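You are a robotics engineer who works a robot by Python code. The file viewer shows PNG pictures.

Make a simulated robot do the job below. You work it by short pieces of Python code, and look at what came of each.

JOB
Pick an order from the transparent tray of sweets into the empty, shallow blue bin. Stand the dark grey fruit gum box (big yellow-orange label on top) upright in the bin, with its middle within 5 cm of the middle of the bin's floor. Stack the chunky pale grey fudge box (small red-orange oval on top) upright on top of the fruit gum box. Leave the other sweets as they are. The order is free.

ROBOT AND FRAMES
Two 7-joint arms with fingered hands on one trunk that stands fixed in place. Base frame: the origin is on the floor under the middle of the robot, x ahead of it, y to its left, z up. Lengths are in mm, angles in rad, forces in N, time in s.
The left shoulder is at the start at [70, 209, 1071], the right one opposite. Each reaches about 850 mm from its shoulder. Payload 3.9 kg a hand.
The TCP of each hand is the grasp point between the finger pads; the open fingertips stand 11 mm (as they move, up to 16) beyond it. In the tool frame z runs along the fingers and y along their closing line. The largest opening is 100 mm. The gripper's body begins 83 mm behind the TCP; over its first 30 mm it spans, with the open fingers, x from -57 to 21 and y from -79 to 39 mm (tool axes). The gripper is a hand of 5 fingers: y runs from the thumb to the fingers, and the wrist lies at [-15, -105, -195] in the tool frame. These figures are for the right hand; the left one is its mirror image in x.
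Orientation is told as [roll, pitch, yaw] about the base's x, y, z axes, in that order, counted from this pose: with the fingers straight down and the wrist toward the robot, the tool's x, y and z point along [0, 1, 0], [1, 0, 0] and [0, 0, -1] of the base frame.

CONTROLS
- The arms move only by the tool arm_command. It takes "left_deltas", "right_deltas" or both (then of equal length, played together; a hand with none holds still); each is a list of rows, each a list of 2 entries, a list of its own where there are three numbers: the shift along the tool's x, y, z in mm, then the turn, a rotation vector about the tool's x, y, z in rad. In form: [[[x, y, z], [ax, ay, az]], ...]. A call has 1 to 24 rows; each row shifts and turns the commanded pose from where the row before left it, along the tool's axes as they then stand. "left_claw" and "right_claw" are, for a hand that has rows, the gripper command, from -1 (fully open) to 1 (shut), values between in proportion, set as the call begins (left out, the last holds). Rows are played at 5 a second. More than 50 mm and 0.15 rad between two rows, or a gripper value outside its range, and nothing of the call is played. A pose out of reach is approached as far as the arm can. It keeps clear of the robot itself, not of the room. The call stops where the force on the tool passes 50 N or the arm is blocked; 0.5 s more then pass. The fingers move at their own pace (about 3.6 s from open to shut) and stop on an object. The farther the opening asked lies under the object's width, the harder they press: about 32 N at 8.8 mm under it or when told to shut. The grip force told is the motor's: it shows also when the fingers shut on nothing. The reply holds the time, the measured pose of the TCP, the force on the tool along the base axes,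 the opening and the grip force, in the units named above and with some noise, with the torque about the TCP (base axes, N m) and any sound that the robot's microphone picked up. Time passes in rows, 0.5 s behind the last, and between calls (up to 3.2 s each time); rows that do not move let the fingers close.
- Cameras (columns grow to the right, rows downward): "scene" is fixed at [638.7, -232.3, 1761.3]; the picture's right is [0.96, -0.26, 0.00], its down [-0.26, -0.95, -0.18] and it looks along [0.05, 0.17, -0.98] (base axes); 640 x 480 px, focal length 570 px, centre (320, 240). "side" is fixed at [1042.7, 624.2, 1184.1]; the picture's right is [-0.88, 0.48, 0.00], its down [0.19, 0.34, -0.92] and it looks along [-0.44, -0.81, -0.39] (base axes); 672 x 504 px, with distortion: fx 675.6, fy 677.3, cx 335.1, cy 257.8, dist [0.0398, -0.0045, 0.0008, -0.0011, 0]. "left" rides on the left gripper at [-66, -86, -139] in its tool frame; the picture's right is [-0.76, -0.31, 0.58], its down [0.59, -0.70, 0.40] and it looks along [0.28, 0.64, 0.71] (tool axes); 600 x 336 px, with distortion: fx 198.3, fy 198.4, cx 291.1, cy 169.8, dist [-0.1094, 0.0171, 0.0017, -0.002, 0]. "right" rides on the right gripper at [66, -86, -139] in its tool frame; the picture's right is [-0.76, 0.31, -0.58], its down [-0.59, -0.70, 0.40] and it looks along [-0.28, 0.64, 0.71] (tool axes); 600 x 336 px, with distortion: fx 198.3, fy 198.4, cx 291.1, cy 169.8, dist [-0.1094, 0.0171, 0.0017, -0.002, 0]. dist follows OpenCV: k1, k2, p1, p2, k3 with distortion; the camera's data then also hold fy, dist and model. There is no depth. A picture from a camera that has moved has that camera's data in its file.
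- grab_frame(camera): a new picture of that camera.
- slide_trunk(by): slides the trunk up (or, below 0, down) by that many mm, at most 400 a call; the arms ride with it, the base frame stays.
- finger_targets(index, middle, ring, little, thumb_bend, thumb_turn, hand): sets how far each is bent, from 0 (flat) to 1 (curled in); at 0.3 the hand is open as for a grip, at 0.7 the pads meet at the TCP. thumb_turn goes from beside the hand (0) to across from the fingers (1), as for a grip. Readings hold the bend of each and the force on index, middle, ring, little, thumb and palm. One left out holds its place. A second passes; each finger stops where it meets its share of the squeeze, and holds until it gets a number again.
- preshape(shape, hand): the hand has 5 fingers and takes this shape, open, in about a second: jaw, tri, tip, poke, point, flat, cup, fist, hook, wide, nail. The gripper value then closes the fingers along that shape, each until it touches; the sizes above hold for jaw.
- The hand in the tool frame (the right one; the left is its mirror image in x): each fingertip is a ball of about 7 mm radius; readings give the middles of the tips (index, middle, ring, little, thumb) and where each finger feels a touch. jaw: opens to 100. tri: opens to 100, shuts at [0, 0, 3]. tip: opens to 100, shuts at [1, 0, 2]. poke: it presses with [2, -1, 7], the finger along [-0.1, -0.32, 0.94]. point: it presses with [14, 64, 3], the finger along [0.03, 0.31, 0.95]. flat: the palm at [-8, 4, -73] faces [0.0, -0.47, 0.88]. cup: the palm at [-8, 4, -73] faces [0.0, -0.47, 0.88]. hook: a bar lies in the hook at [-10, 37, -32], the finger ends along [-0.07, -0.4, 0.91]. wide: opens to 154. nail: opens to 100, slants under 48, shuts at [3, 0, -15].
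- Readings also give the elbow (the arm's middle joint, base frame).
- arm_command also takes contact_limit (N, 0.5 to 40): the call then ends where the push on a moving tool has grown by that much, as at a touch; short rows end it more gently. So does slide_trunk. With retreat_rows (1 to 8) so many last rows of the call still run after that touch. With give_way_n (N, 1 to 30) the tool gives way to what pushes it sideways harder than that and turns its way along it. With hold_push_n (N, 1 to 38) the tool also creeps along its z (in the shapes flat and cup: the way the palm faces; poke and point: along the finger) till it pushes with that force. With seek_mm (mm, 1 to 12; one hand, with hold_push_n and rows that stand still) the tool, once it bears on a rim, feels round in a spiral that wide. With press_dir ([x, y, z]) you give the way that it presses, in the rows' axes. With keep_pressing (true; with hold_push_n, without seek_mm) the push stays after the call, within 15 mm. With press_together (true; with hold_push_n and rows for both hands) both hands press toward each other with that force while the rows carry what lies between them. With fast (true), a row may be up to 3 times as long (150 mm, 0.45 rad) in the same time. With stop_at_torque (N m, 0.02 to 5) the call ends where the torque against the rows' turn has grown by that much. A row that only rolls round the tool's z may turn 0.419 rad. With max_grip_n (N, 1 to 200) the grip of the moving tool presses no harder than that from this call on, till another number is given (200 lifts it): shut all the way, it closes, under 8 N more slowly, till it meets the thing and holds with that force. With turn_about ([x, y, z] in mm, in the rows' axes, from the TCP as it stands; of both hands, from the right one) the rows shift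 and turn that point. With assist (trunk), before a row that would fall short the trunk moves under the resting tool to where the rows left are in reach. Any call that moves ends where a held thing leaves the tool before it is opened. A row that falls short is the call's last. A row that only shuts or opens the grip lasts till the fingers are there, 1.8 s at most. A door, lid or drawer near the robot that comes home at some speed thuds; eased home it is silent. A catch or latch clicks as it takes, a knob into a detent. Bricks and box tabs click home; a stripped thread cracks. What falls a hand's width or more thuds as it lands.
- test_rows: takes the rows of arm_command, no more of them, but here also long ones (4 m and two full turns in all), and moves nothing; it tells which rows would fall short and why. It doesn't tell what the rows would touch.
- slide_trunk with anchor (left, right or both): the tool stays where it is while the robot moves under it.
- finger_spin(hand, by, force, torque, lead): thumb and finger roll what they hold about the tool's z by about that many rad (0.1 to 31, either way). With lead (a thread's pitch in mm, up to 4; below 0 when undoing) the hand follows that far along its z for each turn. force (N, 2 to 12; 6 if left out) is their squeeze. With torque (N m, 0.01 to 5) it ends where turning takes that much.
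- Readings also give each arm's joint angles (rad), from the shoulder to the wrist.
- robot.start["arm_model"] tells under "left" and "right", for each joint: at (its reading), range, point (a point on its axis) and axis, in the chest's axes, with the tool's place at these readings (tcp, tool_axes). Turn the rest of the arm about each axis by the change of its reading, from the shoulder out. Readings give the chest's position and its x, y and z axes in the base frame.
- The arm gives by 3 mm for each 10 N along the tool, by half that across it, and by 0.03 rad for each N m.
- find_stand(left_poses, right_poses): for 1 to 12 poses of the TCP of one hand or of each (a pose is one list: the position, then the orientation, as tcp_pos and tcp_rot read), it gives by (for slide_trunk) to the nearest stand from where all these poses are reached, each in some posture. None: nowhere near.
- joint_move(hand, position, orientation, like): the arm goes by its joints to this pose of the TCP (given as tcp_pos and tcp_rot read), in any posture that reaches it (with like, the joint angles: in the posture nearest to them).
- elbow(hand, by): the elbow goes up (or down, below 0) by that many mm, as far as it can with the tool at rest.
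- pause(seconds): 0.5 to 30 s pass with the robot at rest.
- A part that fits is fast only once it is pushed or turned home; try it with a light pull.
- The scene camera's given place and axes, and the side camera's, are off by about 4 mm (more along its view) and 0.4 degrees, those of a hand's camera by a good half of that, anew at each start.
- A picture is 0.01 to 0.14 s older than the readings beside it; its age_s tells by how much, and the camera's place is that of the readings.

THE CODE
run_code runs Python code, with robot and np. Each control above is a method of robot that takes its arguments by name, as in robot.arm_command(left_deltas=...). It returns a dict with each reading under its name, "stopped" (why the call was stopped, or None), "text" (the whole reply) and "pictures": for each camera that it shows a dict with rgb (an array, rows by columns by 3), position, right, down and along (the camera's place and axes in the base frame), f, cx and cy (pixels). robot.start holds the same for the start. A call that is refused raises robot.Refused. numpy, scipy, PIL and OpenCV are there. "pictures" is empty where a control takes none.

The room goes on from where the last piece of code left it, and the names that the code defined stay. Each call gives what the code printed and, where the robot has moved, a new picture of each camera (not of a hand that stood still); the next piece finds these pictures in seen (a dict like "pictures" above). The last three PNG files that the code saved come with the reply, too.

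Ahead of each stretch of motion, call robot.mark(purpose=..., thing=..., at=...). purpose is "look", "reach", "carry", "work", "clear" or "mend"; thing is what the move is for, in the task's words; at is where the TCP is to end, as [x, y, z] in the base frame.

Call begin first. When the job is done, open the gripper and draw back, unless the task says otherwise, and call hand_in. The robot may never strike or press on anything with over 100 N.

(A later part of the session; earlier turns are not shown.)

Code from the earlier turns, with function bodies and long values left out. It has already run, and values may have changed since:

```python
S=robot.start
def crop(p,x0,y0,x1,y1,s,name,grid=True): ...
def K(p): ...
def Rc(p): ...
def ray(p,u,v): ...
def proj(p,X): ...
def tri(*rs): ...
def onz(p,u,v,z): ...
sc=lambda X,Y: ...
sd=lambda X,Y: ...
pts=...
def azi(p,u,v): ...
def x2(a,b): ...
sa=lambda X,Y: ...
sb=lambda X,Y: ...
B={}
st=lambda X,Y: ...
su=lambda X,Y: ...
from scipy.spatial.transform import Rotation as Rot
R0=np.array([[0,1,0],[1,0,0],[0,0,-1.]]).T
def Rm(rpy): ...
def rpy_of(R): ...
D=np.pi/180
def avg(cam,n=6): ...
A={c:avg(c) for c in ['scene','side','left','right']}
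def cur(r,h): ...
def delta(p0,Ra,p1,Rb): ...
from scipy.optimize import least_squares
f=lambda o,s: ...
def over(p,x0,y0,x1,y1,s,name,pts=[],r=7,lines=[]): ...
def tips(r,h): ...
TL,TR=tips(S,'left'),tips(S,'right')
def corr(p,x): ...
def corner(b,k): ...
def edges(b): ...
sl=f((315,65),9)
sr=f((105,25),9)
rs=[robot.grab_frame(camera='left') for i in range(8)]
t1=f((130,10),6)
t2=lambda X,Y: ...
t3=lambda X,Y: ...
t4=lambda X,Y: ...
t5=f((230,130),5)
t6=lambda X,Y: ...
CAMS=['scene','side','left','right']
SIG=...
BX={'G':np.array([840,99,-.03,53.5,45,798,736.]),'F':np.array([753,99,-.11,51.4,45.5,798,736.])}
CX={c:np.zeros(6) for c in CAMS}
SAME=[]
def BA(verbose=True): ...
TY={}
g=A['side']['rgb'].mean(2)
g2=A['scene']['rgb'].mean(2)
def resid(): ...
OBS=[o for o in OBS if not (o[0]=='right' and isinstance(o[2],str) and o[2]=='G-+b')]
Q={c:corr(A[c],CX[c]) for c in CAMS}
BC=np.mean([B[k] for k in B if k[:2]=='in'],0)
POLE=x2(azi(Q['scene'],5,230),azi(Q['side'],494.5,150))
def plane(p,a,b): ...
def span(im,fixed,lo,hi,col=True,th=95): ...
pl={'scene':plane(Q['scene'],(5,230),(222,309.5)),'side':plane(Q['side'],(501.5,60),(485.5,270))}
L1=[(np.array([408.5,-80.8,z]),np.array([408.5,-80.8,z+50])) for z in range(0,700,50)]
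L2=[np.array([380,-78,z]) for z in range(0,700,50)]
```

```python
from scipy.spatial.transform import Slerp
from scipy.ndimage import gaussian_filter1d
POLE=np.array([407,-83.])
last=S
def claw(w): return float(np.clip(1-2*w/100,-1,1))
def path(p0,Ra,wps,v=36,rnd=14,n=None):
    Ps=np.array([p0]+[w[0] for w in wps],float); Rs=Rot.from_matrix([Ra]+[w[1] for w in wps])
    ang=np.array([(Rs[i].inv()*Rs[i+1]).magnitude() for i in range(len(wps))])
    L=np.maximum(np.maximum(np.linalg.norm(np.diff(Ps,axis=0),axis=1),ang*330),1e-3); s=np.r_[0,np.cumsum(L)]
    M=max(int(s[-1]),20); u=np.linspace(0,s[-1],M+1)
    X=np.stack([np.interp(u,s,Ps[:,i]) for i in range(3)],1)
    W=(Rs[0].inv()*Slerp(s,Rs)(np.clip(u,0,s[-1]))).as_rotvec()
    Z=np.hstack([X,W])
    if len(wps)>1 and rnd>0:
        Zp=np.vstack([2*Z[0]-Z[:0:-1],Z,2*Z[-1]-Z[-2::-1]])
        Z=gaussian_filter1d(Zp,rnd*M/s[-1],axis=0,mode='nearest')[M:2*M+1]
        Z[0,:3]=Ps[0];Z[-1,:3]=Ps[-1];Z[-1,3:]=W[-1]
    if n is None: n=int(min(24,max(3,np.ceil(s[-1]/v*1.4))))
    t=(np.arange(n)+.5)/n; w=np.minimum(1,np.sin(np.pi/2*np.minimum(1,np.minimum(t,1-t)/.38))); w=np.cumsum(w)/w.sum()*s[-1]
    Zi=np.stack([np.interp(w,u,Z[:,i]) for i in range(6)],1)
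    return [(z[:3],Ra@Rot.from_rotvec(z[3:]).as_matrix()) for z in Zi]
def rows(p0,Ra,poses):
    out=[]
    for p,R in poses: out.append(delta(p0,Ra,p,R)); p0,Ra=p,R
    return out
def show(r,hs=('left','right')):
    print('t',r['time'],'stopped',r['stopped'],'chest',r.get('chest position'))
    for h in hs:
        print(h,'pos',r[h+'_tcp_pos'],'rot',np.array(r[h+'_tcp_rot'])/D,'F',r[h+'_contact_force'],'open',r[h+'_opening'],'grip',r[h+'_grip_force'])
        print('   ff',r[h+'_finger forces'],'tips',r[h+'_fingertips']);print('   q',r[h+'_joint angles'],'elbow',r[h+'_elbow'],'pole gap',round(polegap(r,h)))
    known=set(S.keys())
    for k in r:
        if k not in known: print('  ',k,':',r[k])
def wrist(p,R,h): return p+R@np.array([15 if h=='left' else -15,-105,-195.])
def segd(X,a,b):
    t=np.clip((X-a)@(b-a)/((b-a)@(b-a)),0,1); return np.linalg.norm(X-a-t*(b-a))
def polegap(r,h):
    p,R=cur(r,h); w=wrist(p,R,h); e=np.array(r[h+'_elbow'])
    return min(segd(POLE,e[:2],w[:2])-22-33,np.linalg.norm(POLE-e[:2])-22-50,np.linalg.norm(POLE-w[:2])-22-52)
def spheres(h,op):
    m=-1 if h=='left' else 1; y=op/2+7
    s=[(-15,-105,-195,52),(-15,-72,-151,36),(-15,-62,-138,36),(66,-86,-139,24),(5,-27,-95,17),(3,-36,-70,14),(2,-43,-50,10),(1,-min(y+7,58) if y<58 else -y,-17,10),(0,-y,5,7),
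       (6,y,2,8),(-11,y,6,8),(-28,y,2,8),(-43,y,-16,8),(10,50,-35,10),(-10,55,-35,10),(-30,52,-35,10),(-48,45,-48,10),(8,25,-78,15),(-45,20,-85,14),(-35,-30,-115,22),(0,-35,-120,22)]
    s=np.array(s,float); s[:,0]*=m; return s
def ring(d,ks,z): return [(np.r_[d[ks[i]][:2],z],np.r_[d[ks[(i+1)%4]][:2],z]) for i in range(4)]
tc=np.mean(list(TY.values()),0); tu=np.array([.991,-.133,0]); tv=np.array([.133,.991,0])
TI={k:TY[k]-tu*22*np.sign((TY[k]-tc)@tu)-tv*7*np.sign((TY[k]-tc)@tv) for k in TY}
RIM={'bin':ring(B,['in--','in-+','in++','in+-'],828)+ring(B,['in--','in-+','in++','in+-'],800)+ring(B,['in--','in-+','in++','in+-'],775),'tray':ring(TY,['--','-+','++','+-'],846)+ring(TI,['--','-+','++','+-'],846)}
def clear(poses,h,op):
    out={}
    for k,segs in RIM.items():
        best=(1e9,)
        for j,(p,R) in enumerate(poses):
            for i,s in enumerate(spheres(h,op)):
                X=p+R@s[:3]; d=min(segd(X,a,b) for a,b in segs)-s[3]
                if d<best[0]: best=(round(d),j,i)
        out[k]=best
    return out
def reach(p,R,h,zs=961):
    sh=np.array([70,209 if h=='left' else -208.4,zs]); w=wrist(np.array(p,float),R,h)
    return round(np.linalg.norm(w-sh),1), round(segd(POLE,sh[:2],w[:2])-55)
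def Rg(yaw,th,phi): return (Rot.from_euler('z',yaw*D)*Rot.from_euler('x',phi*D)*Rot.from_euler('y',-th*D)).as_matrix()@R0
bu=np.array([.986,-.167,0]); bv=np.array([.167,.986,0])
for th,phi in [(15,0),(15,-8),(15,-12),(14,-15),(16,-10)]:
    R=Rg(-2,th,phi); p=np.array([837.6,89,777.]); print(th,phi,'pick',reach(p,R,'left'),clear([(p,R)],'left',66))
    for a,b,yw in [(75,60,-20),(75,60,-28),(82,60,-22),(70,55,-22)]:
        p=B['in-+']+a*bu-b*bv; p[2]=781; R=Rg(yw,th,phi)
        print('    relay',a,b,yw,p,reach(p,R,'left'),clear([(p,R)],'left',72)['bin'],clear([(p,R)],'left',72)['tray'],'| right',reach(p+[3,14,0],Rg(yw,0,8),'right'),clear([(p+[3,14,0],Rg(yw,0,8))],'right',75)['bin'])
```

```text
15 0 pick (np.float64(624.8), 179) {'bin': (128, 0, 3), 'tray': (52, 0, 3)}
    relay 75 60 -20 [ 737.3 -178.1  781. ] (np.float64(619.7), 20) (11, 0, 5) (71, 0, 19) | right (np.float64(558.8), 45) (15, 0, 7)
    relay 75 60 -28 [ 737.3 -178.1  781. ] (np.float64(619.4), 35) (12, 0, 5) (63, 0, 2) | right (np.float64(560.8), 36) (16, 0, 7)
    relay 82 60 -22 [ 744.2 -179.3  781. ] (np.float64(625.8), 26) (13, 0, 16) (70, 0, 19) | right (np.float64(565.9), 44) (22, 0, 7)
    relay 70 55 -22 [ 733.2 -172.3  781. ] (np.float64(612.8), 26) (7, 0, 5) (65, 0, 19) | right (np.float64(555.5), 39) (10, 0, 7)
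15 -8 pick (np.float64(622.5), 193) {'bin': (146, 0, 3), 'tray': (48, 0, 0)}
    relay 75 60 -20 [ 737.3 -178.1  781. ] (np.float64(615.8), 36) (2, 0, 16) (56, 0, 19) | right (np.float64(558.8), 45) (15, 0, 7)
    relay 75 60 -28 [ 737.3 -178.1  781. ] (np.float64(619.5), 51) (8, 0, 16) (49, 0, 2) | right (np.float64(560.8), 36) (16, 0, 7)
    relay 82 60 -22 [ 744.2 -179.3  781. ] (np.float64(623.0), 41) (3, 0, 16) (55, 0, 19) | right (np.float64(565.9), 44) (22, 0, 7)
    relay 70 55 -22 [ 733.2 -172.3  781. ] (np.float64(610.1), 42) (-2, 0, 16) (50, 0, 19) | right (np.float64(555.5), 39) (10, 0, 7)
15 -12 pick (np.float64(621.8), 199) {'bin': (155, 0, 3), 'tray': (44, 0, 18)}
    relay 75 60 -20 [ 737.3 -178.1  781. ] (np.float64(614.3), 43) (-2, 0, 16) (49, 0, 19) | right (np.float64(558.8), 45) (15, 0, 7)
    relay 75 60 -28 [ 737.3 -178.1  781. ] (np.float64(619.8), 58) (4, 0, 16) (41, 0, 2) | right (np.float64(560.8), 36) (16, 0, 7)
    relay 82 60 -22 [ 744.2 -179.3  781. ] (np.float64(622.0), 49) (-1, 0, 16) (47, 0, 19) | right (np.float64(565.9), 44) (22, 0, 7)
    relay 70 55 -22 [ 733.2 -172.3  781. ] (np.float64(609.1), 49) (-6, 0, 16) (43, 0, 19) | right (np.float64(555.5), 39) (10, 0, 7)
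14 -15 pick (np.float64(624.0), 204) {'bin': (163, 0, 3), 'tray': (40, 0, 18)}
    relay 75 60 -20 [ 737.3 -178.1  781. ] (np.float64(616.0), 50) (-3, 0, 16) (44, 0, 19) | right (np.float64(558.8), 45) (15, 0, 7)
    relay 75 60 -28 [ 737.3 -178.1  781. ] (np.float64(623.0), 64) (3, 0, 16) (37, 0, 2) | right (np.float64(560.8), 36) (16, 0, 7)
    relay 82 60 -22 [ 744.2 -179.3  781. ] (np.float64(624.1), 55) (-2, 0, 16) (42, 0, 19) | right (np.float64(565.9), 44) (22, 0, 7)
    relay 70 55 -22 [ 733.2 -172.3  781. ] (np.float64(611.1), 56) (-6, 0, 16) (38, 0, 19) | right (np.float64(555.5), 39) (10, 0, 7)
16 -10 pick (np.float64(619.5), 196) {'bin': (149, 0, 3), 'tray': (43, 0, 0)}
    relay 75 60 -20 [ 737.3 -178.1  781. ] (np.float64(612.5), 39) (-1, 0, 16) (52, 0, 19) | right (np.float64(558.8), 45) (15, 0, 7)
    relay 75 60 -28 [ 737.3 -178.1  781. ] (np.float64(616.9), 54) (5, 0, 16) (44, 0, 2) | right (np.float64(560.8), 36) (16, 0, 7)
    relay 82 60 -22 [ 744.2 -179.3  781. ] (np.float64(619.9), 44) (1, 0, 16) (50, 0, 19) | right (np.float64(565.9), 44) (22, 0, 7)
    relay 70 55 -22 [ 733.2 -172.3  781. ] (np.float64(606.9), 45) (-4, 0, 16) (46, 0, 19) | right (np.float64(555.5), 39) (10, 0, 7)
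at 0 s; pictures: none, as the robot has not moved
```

```python
for th,phi in [(15,-4),(16,0),(16,-4),(16,-8),(17,0),(17,-4),(18,-3),(20,-3)]:
    best=[]
    for a in range(66,100,3):
        for b in range(54,90,3):
            for yw in (-22,-26,-30,-34):
                p=B['in-+']+a*bu-b*bv; p[2]=781; R=Rg(yw,th,phi); d,g=reach(p,R,'left',950)
                if d>622 or d<618 or g<30: continue
                best.append((clear([(p,R)],'left',68)['bin'],a,b,yw,float(d),g,p.round().tolist()))
    best.sort(reverse=True)
    print(th,phi,'pick',reach([837.6,89,777.],Rg(-2,th,phi),'left',950)[0]);[print('   ',b) for b in best[:3]]
```

```text
15 -4 pick 623.2
    ((14, 0, 16), 75, 57, -34, 621.9, 56, [738.0, -175.0, 781.0])
    ((14, 0, 5), 75, 66, -30, 622.0, 43, [736.0, -184.0, 781.0])
    ((14, 0, 5), 75, 63, -30, 621.0, 45, [737.0, -181.0, 781.0])
16 0 pick 621.7
    ((16, 0, 16), 78, 54, -34, 619.7, 51, [741.0, -173.0, 781.0])
    ((16, 0, 5), 78, 60, -34, 621.6, 47, [740.0, -179.0, 781.0])
    ((16, 0, 5), 78, 57, -34, 620.7, 49, [741.0, -176.0, 781.0])
16 -4 pick 620.5
    ((16, 0, 5), 78, 63, -30, 621.1, 45, [740.0, -182.0, 781.0])
    ((15, 0, 5), 78, 69, -26, 621.4, 34, [739.0, -187.0, 781.0])
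    ((15, 0, 5), 78, 66, -26, 620.4, 36, [739.0, -185.0, 781.0])
16 -8 pick 619.5
    ((16, 0, 5), 78, 72, -26, 621.9, 39, [738.0, -190.0, 781.0])
    ((15, 0, 16), 78, 69, -26, 620.9, 41, [739.0, -187.0, 781.0])
    ((14, 0, 5), 78, 75, -22, 621.3, 30, [738.0, -193.0, 781.0])
17 0 pick 619.1
    ((17, 0, 5), 81, 60, -34, 621.8, 48, [743.0, -179.0, 781.0])
    ((17, 0, 5), 81, 57, -34, 620.8, 50, [744.0, -176.0, 781.0])
    ((16, 0, 5), 81, 66, -30, 621.9, 36, [742.0, -185.0, 781.0])
17 -4 pick 617.9
    ((16, 0, 16), 81, 66, -26, 620.5, 36, [742.0, -185.0, 781.0])
    ((16, 0, 16), 81, 63, -30, 621.3, 46, [743.0, -182.0, 781.0])
    ((16, 0, 5), 81, 69, -26, 621.6, 34, [742.0, -188.0, 781.0])
18 -3 pick 615.6
    ((18, 0, 5), 84, 69, -26, 621.9, 33, [745.0, -188.0, 781.0])
    ((17, 0, 16), 84, 66, -26, 620.9, 35, [745.0, -186.0, 781.0])
    ((17, 0, 16), 84, 63, -30, 621.4, 45, [746.0, -183.0, 781.0])
20 -3 pick 610.6
    ((19, 0, 16), 87, 63, -34, 621.7, 53, [749.0, -183.0, 781.0])
    ((19, 0, 5), 87, 69, -30, 621.1, 41, [748.0, -189.0, 781.0])
    ((19, 0, 5), 87, 66, -30, 620.1, 43, [748.0, -186.0, 781.0])
at 0 s; pictures: none, as the robot has not moved
```

```python
def go(L=None,Rr=None,lc=None,rc=None,v=36,rnd=14,n=None,test=False,hold=0,**kw):
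    global last
    args={};ps={}
    W={'left':L,'right':Rr}
    for h in W:
        if W[h]: ps[h]=path(*cur(last,h),W[h],v,rnd,n)
    N=max(len(x) for x in ps.values())
    for h in ps:
        ps[h]=path(*cur(last,h),W[h],v,rnd,N)
        args[h+'_deltas']=rows(*cur(last,h),ps[h])+[[[0,0,0],[0,0,0]]]*hold
    t=robot.test_rows(**args)
    ok='every row is in reach' in t['text'] and 'fall short' not in t['text']
    if test or not ok:
        print(N,'rows',t['text'])
        for h in ps: print(h,'max step',max(np.linalg.norm(r[0]) for r in args[h+'_deltas']),clear(ps[h],h,last[h+'_opening']),'reach',max(reach(p,R,h,last['chest position'][2])[0] for p,R in ps[h]),'pole',min(reach(p,R,h)[1] for p,R in ps[h]))
        if not test: raise RuntimeError('not in reach')
        return ps
    if lc is not None: args['left_claw']=claw(lc)
    if rc is not None: args['right_claw']=claw(rc)
    last=robot.arm_command(**args,**kw); show(last,list(ps))
    return last
RG=Rg(-2,16,-6)
robot.mark(purpose='reach',thing='fruit gum box',at=[838,89,777])
go(L=[([820,92,985],RG)],Rr=[([690,-370,1030],Rg(-20,0,8))],lc=66,rc=76)
if not last['stopped']:
    last=robot.slide_trunk(by=-120); show(last)
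```

```text
t 3.0 stopped None chest [-0.2, 0.6, 1071.4]
left pos [820.0, 90.9, 984.4] rot [ -6.  -15.8  -0.3] F [0.3, 0.5, -0.3] open 65.7 grip 0.1
   ff [0.0, 0.0, 0.1, 0.0, 0.0, 0.0] tips [[-6.1, 40.2, 4.9], [11.6, 40.5, 3.8], [27.5, 41.3, 0.9], [42.1, 41.2, -14.7], [-0.3, -40.5, 2.9]]
   q [2.079, -0.136, 0.023, 0.716, 0.157, -0.501, 0.274] elbow [331.2, 168.1, 1183.7] pole gap 185
right pos [691.8, -370.7, 1029.8] rot [  8.   -0.1 -20. ] F [1.2, 0.0, 0.3] open 75.4 grip 0.1
   ff [0.0, 0.1, 0.0, 0.0, 0.1, 0.0] tips [[6.3, 45.5, 3.2], [-11.0, 44.5, 3.8], [-27.4, 45.5, 0.2], [-42.1, 45.0, -16.4], [-0.2, -46.5, 3.2]]
   q [2.454, 0.054, -0.445, 1.171, 0.723, -0.813, 0.016] elbow [277.0, -237.7, 1273.9] pole gap 130
   left joints allow a turn about the tool's z of : [0.524, -0.524]
   right joints allow a turn about the tool's z of : [1.222, -1.047]
t 5.0 stopped None chest [-0.1, 0.3, 951.3]
left pos [818.0, 91.0, 865.5] rot [ -6.  -15.8  -0.3] F [-0.2, -0.2, 1.4] open 65.7 grip 0.1
   ff [0.0, 0.0, 0.0, 0.1, 0.1, 0.0] tips [[-6.1, 40.2, 4.9], [11.6, 40.5, 3.8], [27.5, 41.3, 0.9], [42.1, 41.2, -14.7], [-0.3, -40.5, 2.9]]
   q [2.08, -0.136, 0.024, 0.721, 0.152, -0.497, 0.278] elbow [331.6, 169.3, 1066.6] pole gap 186
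right pos [689.0, -369.8, 911.3] rot [  8.    0.  -19.9] F [0.4, 0.3, -0.2] open 75.4 grip 0.0
   ff [0.1, 0.0, 0.0, 0.1, 0.0, 0.0] tips [[6.3, 45.5, 3.2], [-11.0, 44.5, 3.8], [-27.4, 45.5, 0.2], [-42.1, 45.0, -16.4], [-0.2, -46.5, 3.2]]
   q [2.447, 0.042, -0.463, 1.169, 0.756, -0.824, 0.003] elbow [275.3, -234.9, 1155.5] pole gap 129
at 5 s; pictures: scene, right, left, side
```

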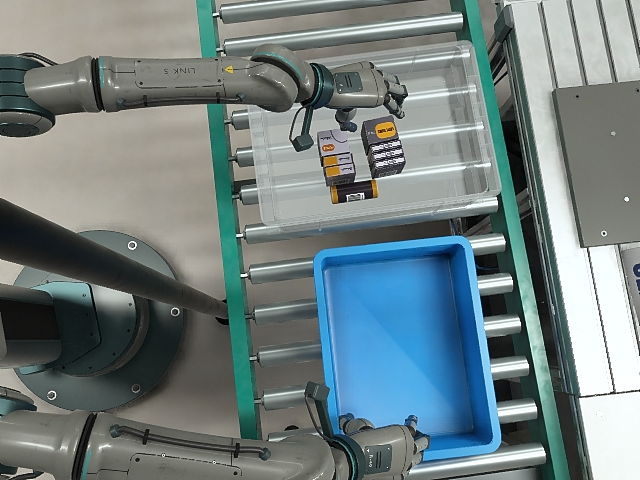

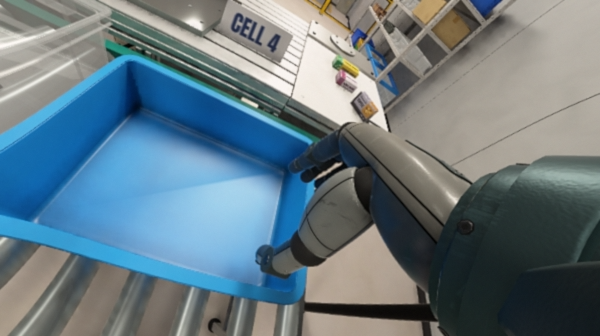

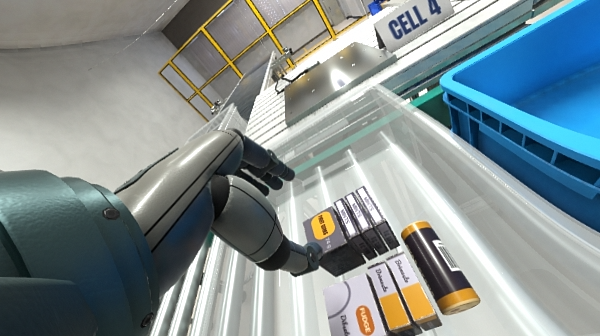

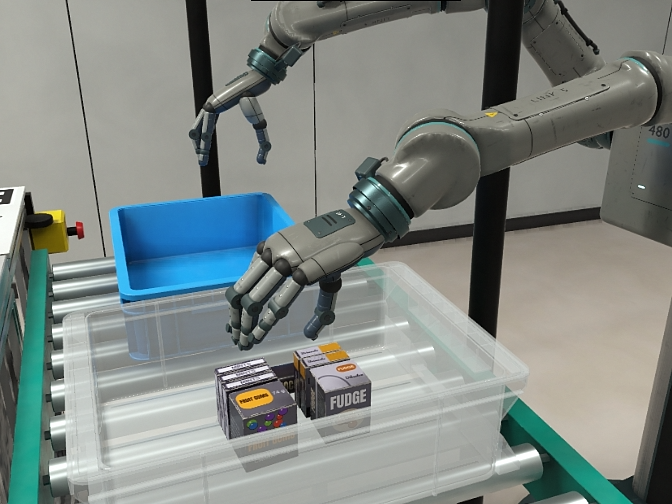

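```python
A2={c:avg(c) for c in CAMS}
Q2={c:corr(A2[c],CX[c]) for c in CAMS}
TL=tips(last,'left')
E=edges(BX['G'])+edges(BX['F'])
cs=[corner(BX[n],k) for n in 'GF' for k in ['--','-+','++','+-']]
over(Q2['left'],270,180,430,336,7,'a.png',cs,0.1)
c1=over(Q2['side'],215,270,380,430,6,'b.png',TL,7)
c2=over(Q2['scene'],310,70,420,160,10,'c.png',TL,7)
print(A2['left']['position'],cur(last,'left')[0]+cur(last,'left')[1]@[-66,-86,-139])
```

```text
[695.9  42.3 980.9] [695.4  40.5 981.7]
at 5 s; pictures: a.png, b.png, c.png
```

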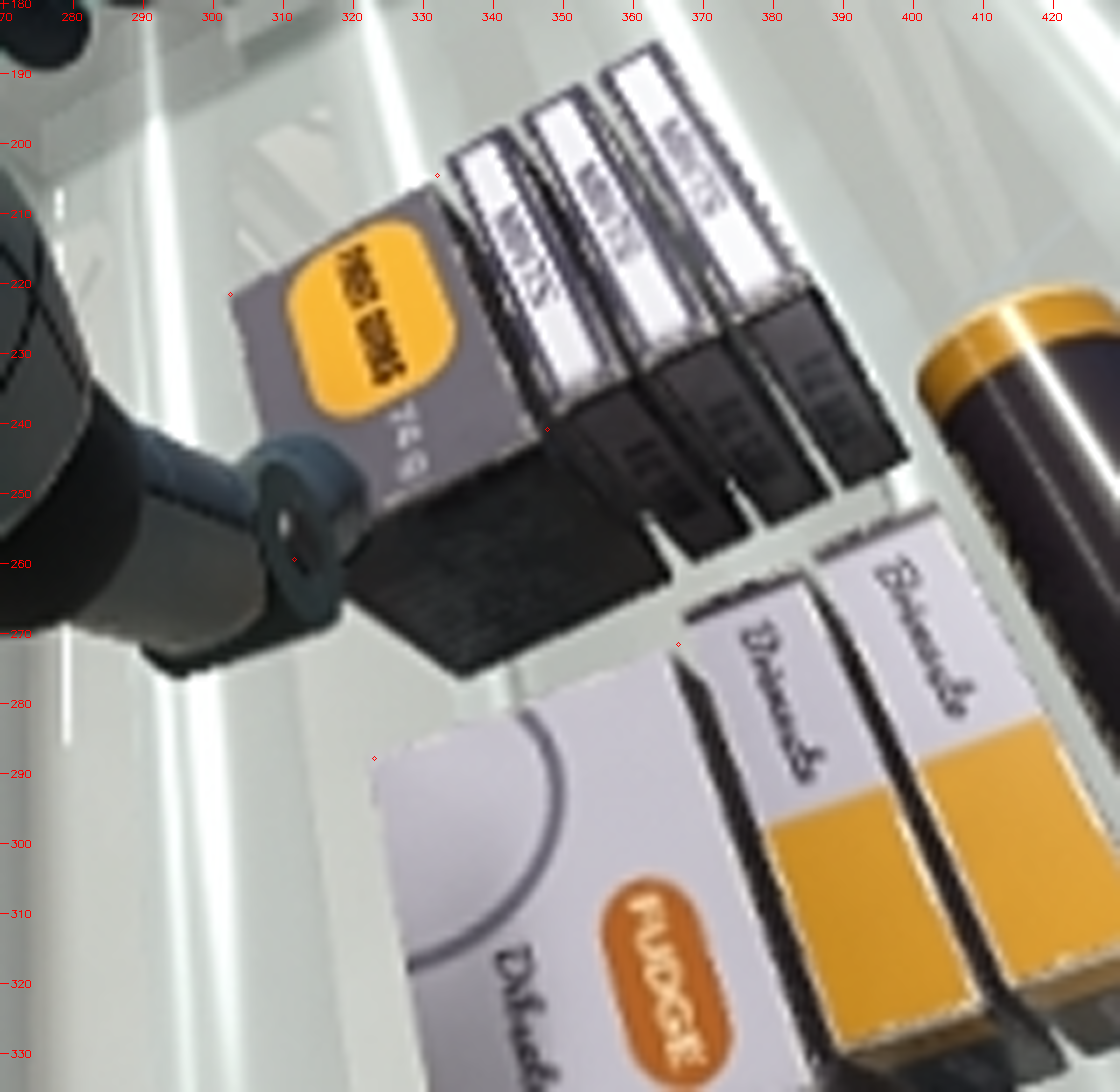

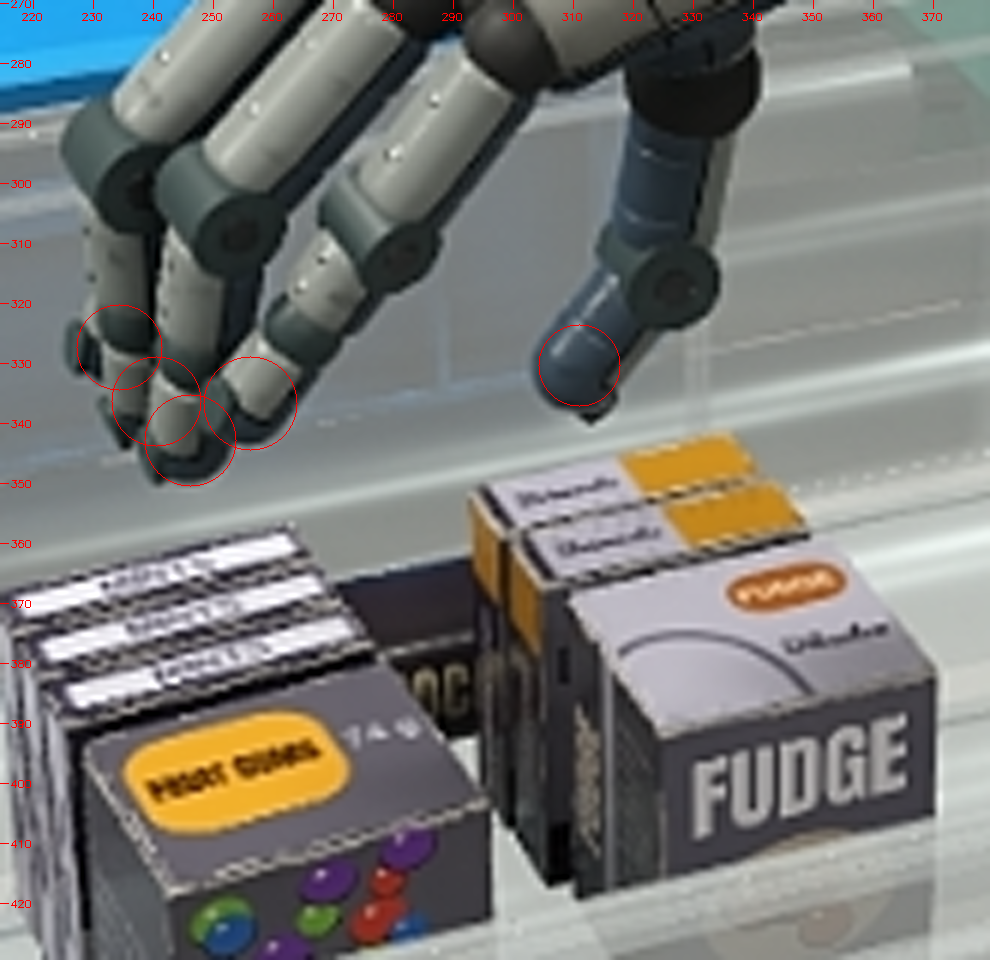

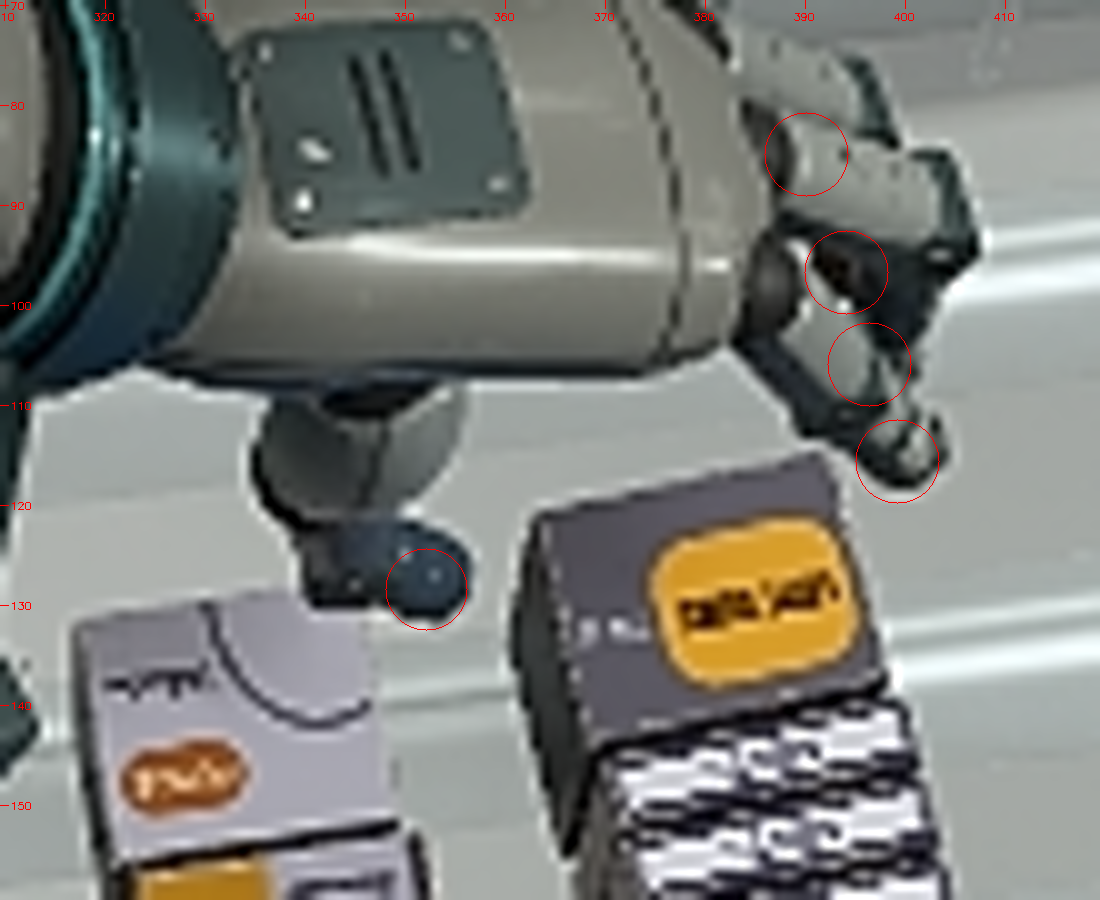

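```python
u1=f((270,180),7);u2=f((215,270),6);u3=f((310,70),10)
for k,a in {'G++':(230,298),'G+-':(433,180),'G--':(541,434),'G-+b':(463,680),'G--b':(675,575),'F++':(370,760),'F+-':(671,650)}.items(): OBS.append(('left',A2['left'],k,u1(*a),.6))
OBS+=[('side',A2['side'],TL[4],u2(575,366),1.),('side',A2['side'],TL[2],u2(186,437),1.2),('scene',A2['scene'],TL[4],u3(428,580),.8),('scene',A2['scene'],TL[0],u3(898,450),.8)]
s=BA();resid()
Q2={c:corr(A2[c],CX[c]) for c in CAMS}
pL,RL=cur(last,'left')
kn,e=tri(ray(Q2['left'],*u1(300,537)),ray(Q2['scene'],*u3(345,597)));print('knuckle -y face rel tip',kn-TL[4],e)
o,d=ray(Q2['side'],*u2(672,287));print('knuckle +y face',o+d*(TL[4][1]+12-o[1])/d[1]-TL[4])
rg,e=tri(ray(Q2['side'],*u2(692,92)),ray(Q2['scene'],*u3(322,480)));print('ring',rg-TL[4],e)
print('tips rel',TL-pL)
for y in (80,90,100):
    a,b=corner(BX['G'],'--'),corner(BX['G'],'-+');c,d=corner(BX['F'],'+-'),corner(BX['F'],'++')
    print(y,np.interp(y,[a[1],b[1]],[a[0],b[0]]),np.interp(y,[c[1],d[1]],[c[0],d[0]]))
_=go(L=[([839,89,825],RG),([839,89,778],RG)],test=True)
_=go(L=[([780,60,905],Rg(-6,16,-6)),([730,-170,900],Rg(-28,16,-6)),([739,-185,830],Rg(-28,16,-6)),([739,-185,780],Rg(-28,16,-6))],test=True)
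```

```text
rms 0.7026366357604382 max 2.959846360531344
scene [-1.9  4.  -4.3] [0.07, 0.1, 0.01]
side [ 3.5  1.1 -3.9] [0.02, 0.21, 0.18]
left [ 0.3 -1.  -3.2] [0.05, -0.14, -0.15]
right [ 1.   2.5 -1. ] [-0.0, 0.32, 0.01]
G [837.5  96.7  -0.   54.5  44.7 793.2 730.1] yaw deg -1.8 sd [0.5 0.5 0.  0.4 0.4 0.6 0.8]
F [749.4  96.5  -0.1  51.4  45.4 793.6 730.1] yaw deg -6.0 sd [0.5 0.5 0.  0.4 0.4 0.6 0.8]
3 side F++ [ 0.1 -0.8]
15 side G-- [-0.1  0.8]
60 right [ 612.4 -248.6  980.7] [0.5 1.7]
61 right [ 498.9 -220.7  978.3] [ 0.4 -3. ]
knuckle -y face rel tip [-17.3  -5.9  22.7] [0.0, 0.0]
knuckle +y face [-11.8  12.   17.5]
ring [-19.2   4.9  48.3] [0.1, 0.1]
tips rel [[ 39.8  -6.8   6.9]
 [ 40.4  10.9   6.2]
 [ 40.9  27.    7.6]
 [ 37.1  43.2  21.1]
 [-38.2  -0.4 -13.8]]
80 809.6854256890374 773.5030564650007
90 810.000381215692 774.5500746328746
100 810.3153367423465 775.5970928007486
4 rows every row is in reach
left fingertips at the last pose, as now bent (base frame): [[880.0, 81.0, 785.0], [881.0, 98.0, 784.0], [881.0, 115.0, 785.0], [878.0, 131.0, 799.0], [802.0, 88.0, 763.0]]
left max step 30.516129090849063 {'bin': (141, 3, 3), 'tray': (48, 3, 0)} reach 621.3 pole 189
17 rows every row is in reach
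left fingertips at the last pose, as now bent (base frame): [[773.0, -209.0, 789.0], [781.0, -194.0, 787.0], [789.0, -180.0, 788.0], [793.0, -163.0, 802.0], [706.0, -169.0, 766.0]]
left max step 34.12132781002695 {'bin': (15, 16, 5), 'tray': (36, 6, 8)} reach 621.2 pole 43
at 5 s; pictures: scene, side
```

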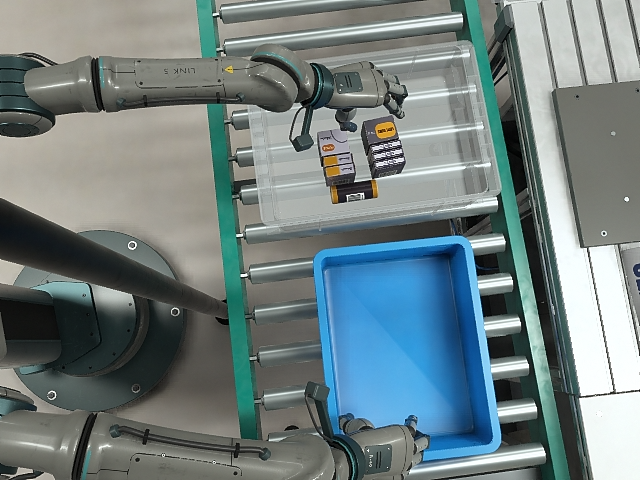

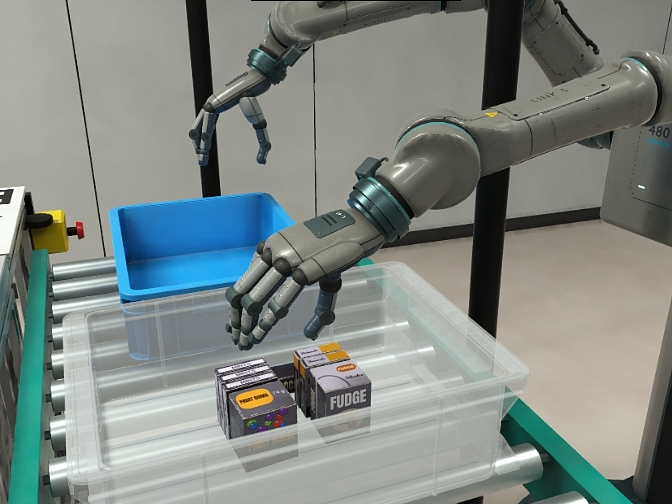

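```python
go(L=[([836,89.5,835],RG),([837.6,89.5,812],RG)],v=20,rnd=8)
TL=tips(last,'left');print(TL)
A3={c:avg(c) for c in ['scene','side','left']}
Q3={c:corr(A3[c],CX[c]) for c in A3}
cs=[corner(BX[n],k) for n in 'GF' for k in ['--','-+','++','+-']]
over(Q3['left'],250,140,430,336,6,'a.png',cs,0.1)
c1=over(Q3['side'],200,310,380,450,6,'b.png',TL,7.5)
c2=over(Q3['scene'],310,80,420,170,10,'c.png',TL,7.5)
```

```text
t 6.4 stopped None chest [0.3, 0.2, 951.3]
left pos [840.2, 88.4, 812.2] rot [ -6.6 -16.1  -0.3] F [0.3, 0.3, -0.1] open 65.7 grip 0.1
   ff [0.1, 0.1, 0.0, 0.0, 0.0, 0.1] tips [[-6.1, 40.2, 4.9], [11.6, 40.5, 3.8], [27.5, 41.3, 0.9], [42.1, 41.2, -14.7], [-0.3, -40.5, 2.9]]
   q [1.859, -0.134, 0.01, 0.482, 0.145, -0.51, 0.284] elbow [349.7, 169.8, 1005.6] pole gap 187
   left joints allow a turn about the tool's z of : [0.175, -0.349]
[[879.9  81.6 819.3]
 [880.6  99.3 818.5]
 [881.1 115.4 819.8]
 [877.3 131.7 833. ]
 [802.1  88.  798.2]]
at 6 s; pictures: scene, left, side, a.png, b.png, c.png
```

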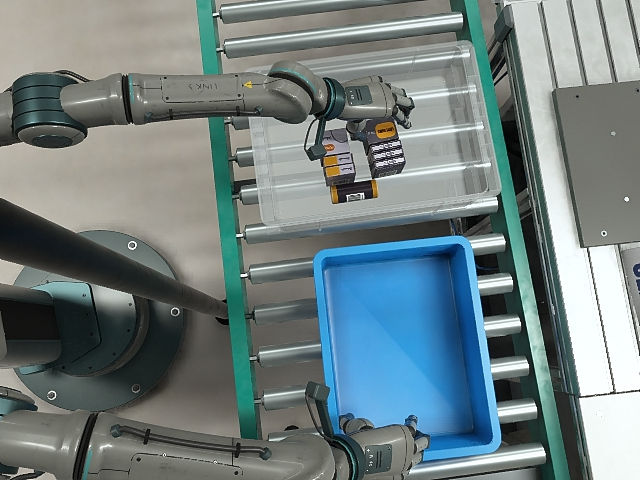

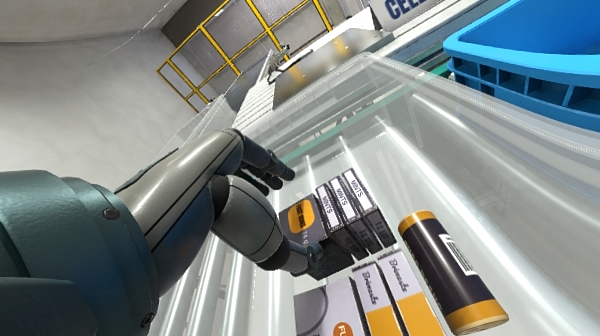

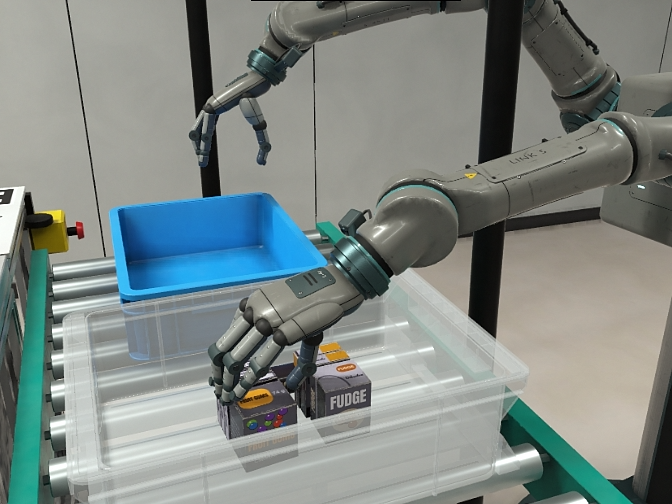

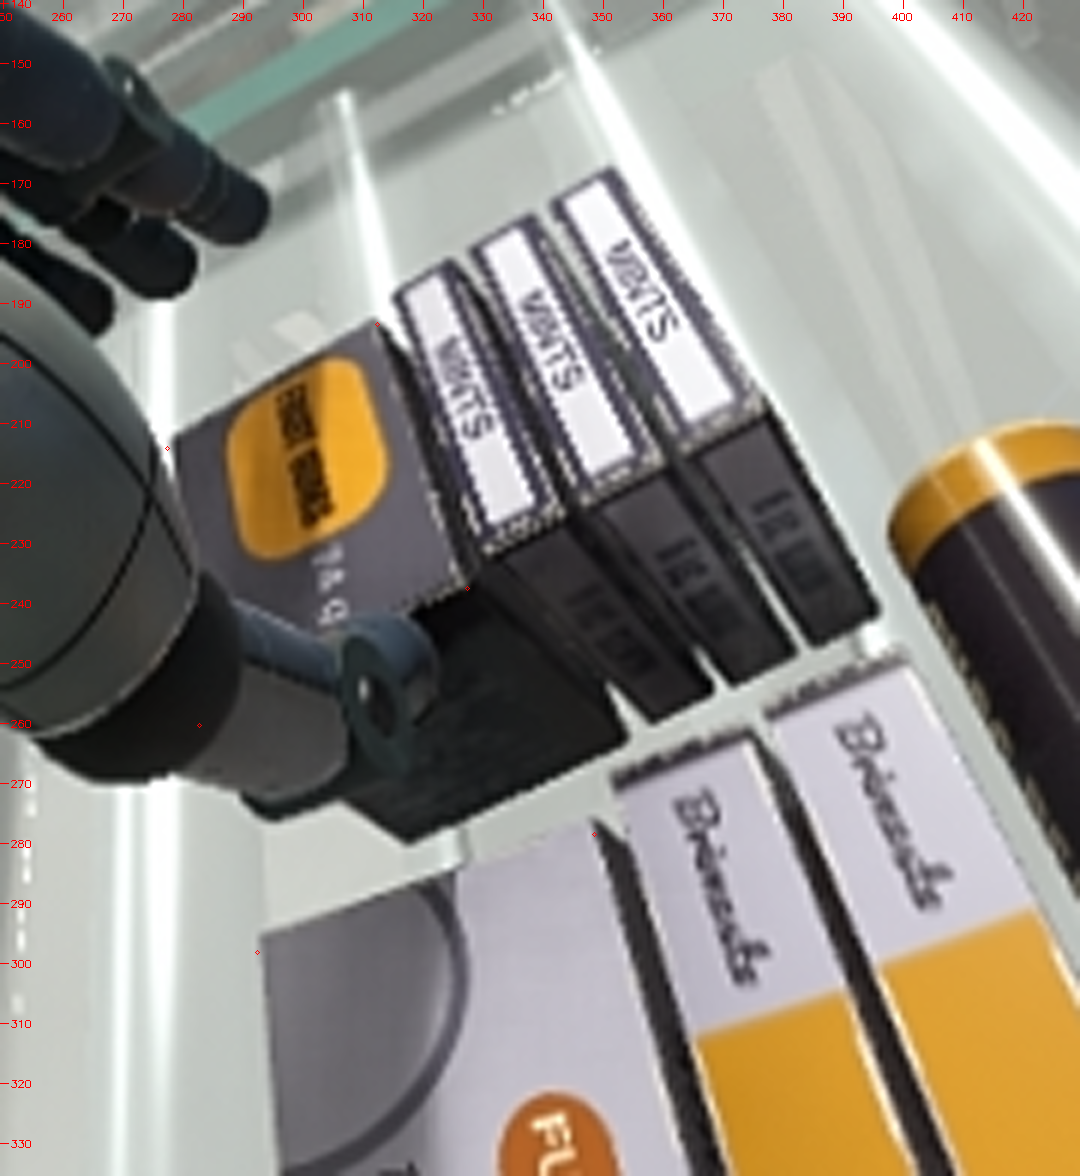

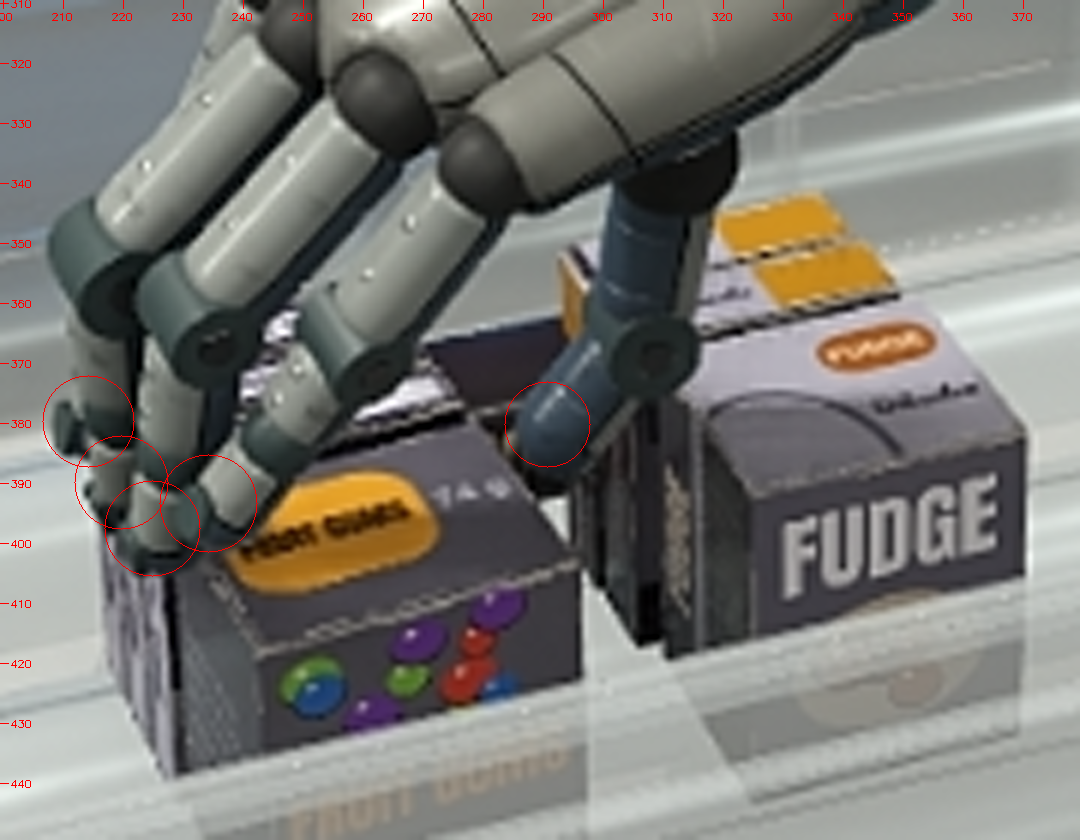

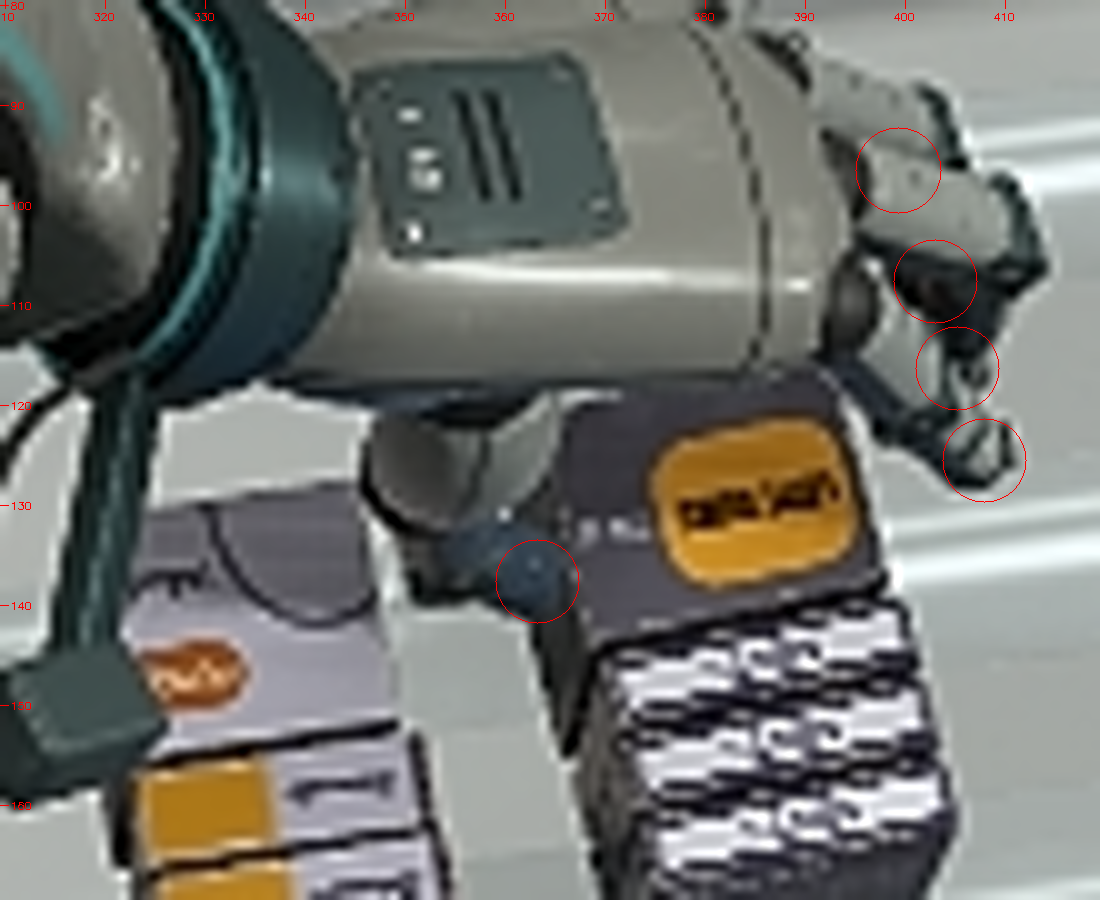

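```python
EST={'left':(np.array([839.3,88.7,812.]),Rg(-2,16,-6.2)),'right':(np.array([690.3,-370.2,910.4]),Rg(-20,0,8))}
def go(L=None,Rr=None,lc=None,rc=None,v=36,rnd=14,n=None,test=False,hold=0,pre=0,**kw):
    global last
    args={};ps={}
    W={'left':L,'right':Rr}
    for h in W:
        if W[h]: ps[h]=path(*EST[h],W[h],v,rnd,n)
    N=max(len(x) for x in ps.values())
    for h in ps:
        ps[h]=path(*EST[h],W[h],v,rnd,N)
        args[h+'_deltas']=[[[0,0,0],[0,0,0]]]*pre+rows(*EST[h],ps[h])+[[[0,0,0],[0,0,0]]]*hold
    t=robot.test_rows(**args)
    ok='every row is in reach' in t['text'] and 'fall short' not in t['text']
    if test or not ok:
        print(N,'rows',t['text'])
        for h in ps: print(h,'max step',max(np.linalg.norm(r[0]) for r in args[h+'_deltas']),clear(ps[h],h,last[h+'_opening']),'reach',max(reach(p,R,h,last['chest position'][2])[0] for p,R in ps[h]),'pole',min(reach(p,R,h)[1] for p,R in ps[h]))
        if not test: raise RuntimeError('not in reach')
        return ps
    if lc is not None: args['left_claw']=claw(lc)
    if rc is not None: args['right_claw']=claw(rc)
    last=robot.arm_command(**args,**kw); show(last,list(ps))
    for h in ps:
        pm,Rmm=cur(last,h); pt,Rt=ps[h][-1]
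        k=1. if (last['stopped'] or np.linalg.norm(pm-pt)>4) else .3
        EST[h]=(pt+k*(pm-pt),Rt@Rot.from_rotvec(k*Rot.from_matrix(Rt.T@Rmm).as_rotvec()).as_matrix())
    return last
def grip(h,w,n=1,**kw):
    global last
    last=robot.arm_command(**{h+'_deltas':[[[0,0,0],[0,0,0]]]*n,h+'_claw':claw(w)},**kw); show(last,[h]); return last
go(L=[([838.7,89,778],RG)],n=7,contact_limit=4)
if not last['stopped'] and max(last['left_finger forces'])<1.5:
    grip('left',46,max_grip_n=10)
def look(cams=('scene','side','left')):
    a={c:avg(c,4) for c in cams}; return a,{c:corr(a[c],CX[c]) for c in a}
A4,Q4=look();TL=tips(last,'left');print(TL)
over(Q4['left'],230,140,410,336,6,'a.png',cs,0.1)
c1=over(Q4['side'],200,330,380,480,6,'b.png',cs,.1)
c2=over(Q4['scene'],310,90,420,180,10,'c.png',cs,.1)
```

```text
t 8.4 stopped None chest [0.3, 0.2, 951.3]
left pos [838.4, 88.2, 777.5] rot [ -6.6 -16.1  -0.2] F [0.5, 0.3, 0.2] open 65.7 grip 0.0
   ff [0.2, 0.1, 0.0, 0.1, 0.3, 0.1] tips [[-6.1, 40.2, 4.9], [11.6, 40.5, 3.8], [27.5, 41.3, 0.9], [42.1, 41.2, -14.7], [-0.3, -40.5, 2.9]]
   q [1.813, -0.138, 0.002, 0.503, 0.131, -0.436, 0.264] elbow [354.2, 164.9, 991.1] pole gap 181
   left_touch : [None, None, None, None, [0.4, -57.3, -33.6]]
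   left joints allow a turn about the tool's z of : [0.175, -0.349]
t 9.7 stopped None chest [0.2, 0.2, 951.3]
left pos [838.0, 88.2, 777.8] rot [ -6.6 -16.   -0.3] F [0.1, 0.3, -0.2] open 52.0 grip 10.2
   ff [6.9, 2.4, 1.2, 0.0, 10.8, 0.0] tips [[-5.6, 34.2, 3.7], [10.8, 31.9, 4.2], [28.2, 33.6, -0.6], [42.4, 30.4, -12.3], [-1.2, -36.3, 3.1]]
   q [1.815, -0.136, 0.002, 0.504, 0.131, -0.438, 0.264] elbow [351.1, 168.9, 989.8] pole gap 186
   left_mean force : [0.11, 0.23, 0.55]
   left_touch : [[-7.9, 29.9, -8.2], [10.8, 27.0, 2.2], [28.2, 28.2, -2.4], None, [-1.3, -31.4, 5.4]]
   right_mean force : [-0.25, 0.03, 0.07]
   left joints allow a turn about the tool's z of : [0.175, -0.349]
[[871.7  82.  784.3]
 [870.2  98.2 781.4]
 [871.2 116.1 784.5]
 [865.5 131.6 793.2]
 [803.9  86.9 765. ]]
at 10 s; pictures: scene, left, side, a.png, b.png, c.png
```

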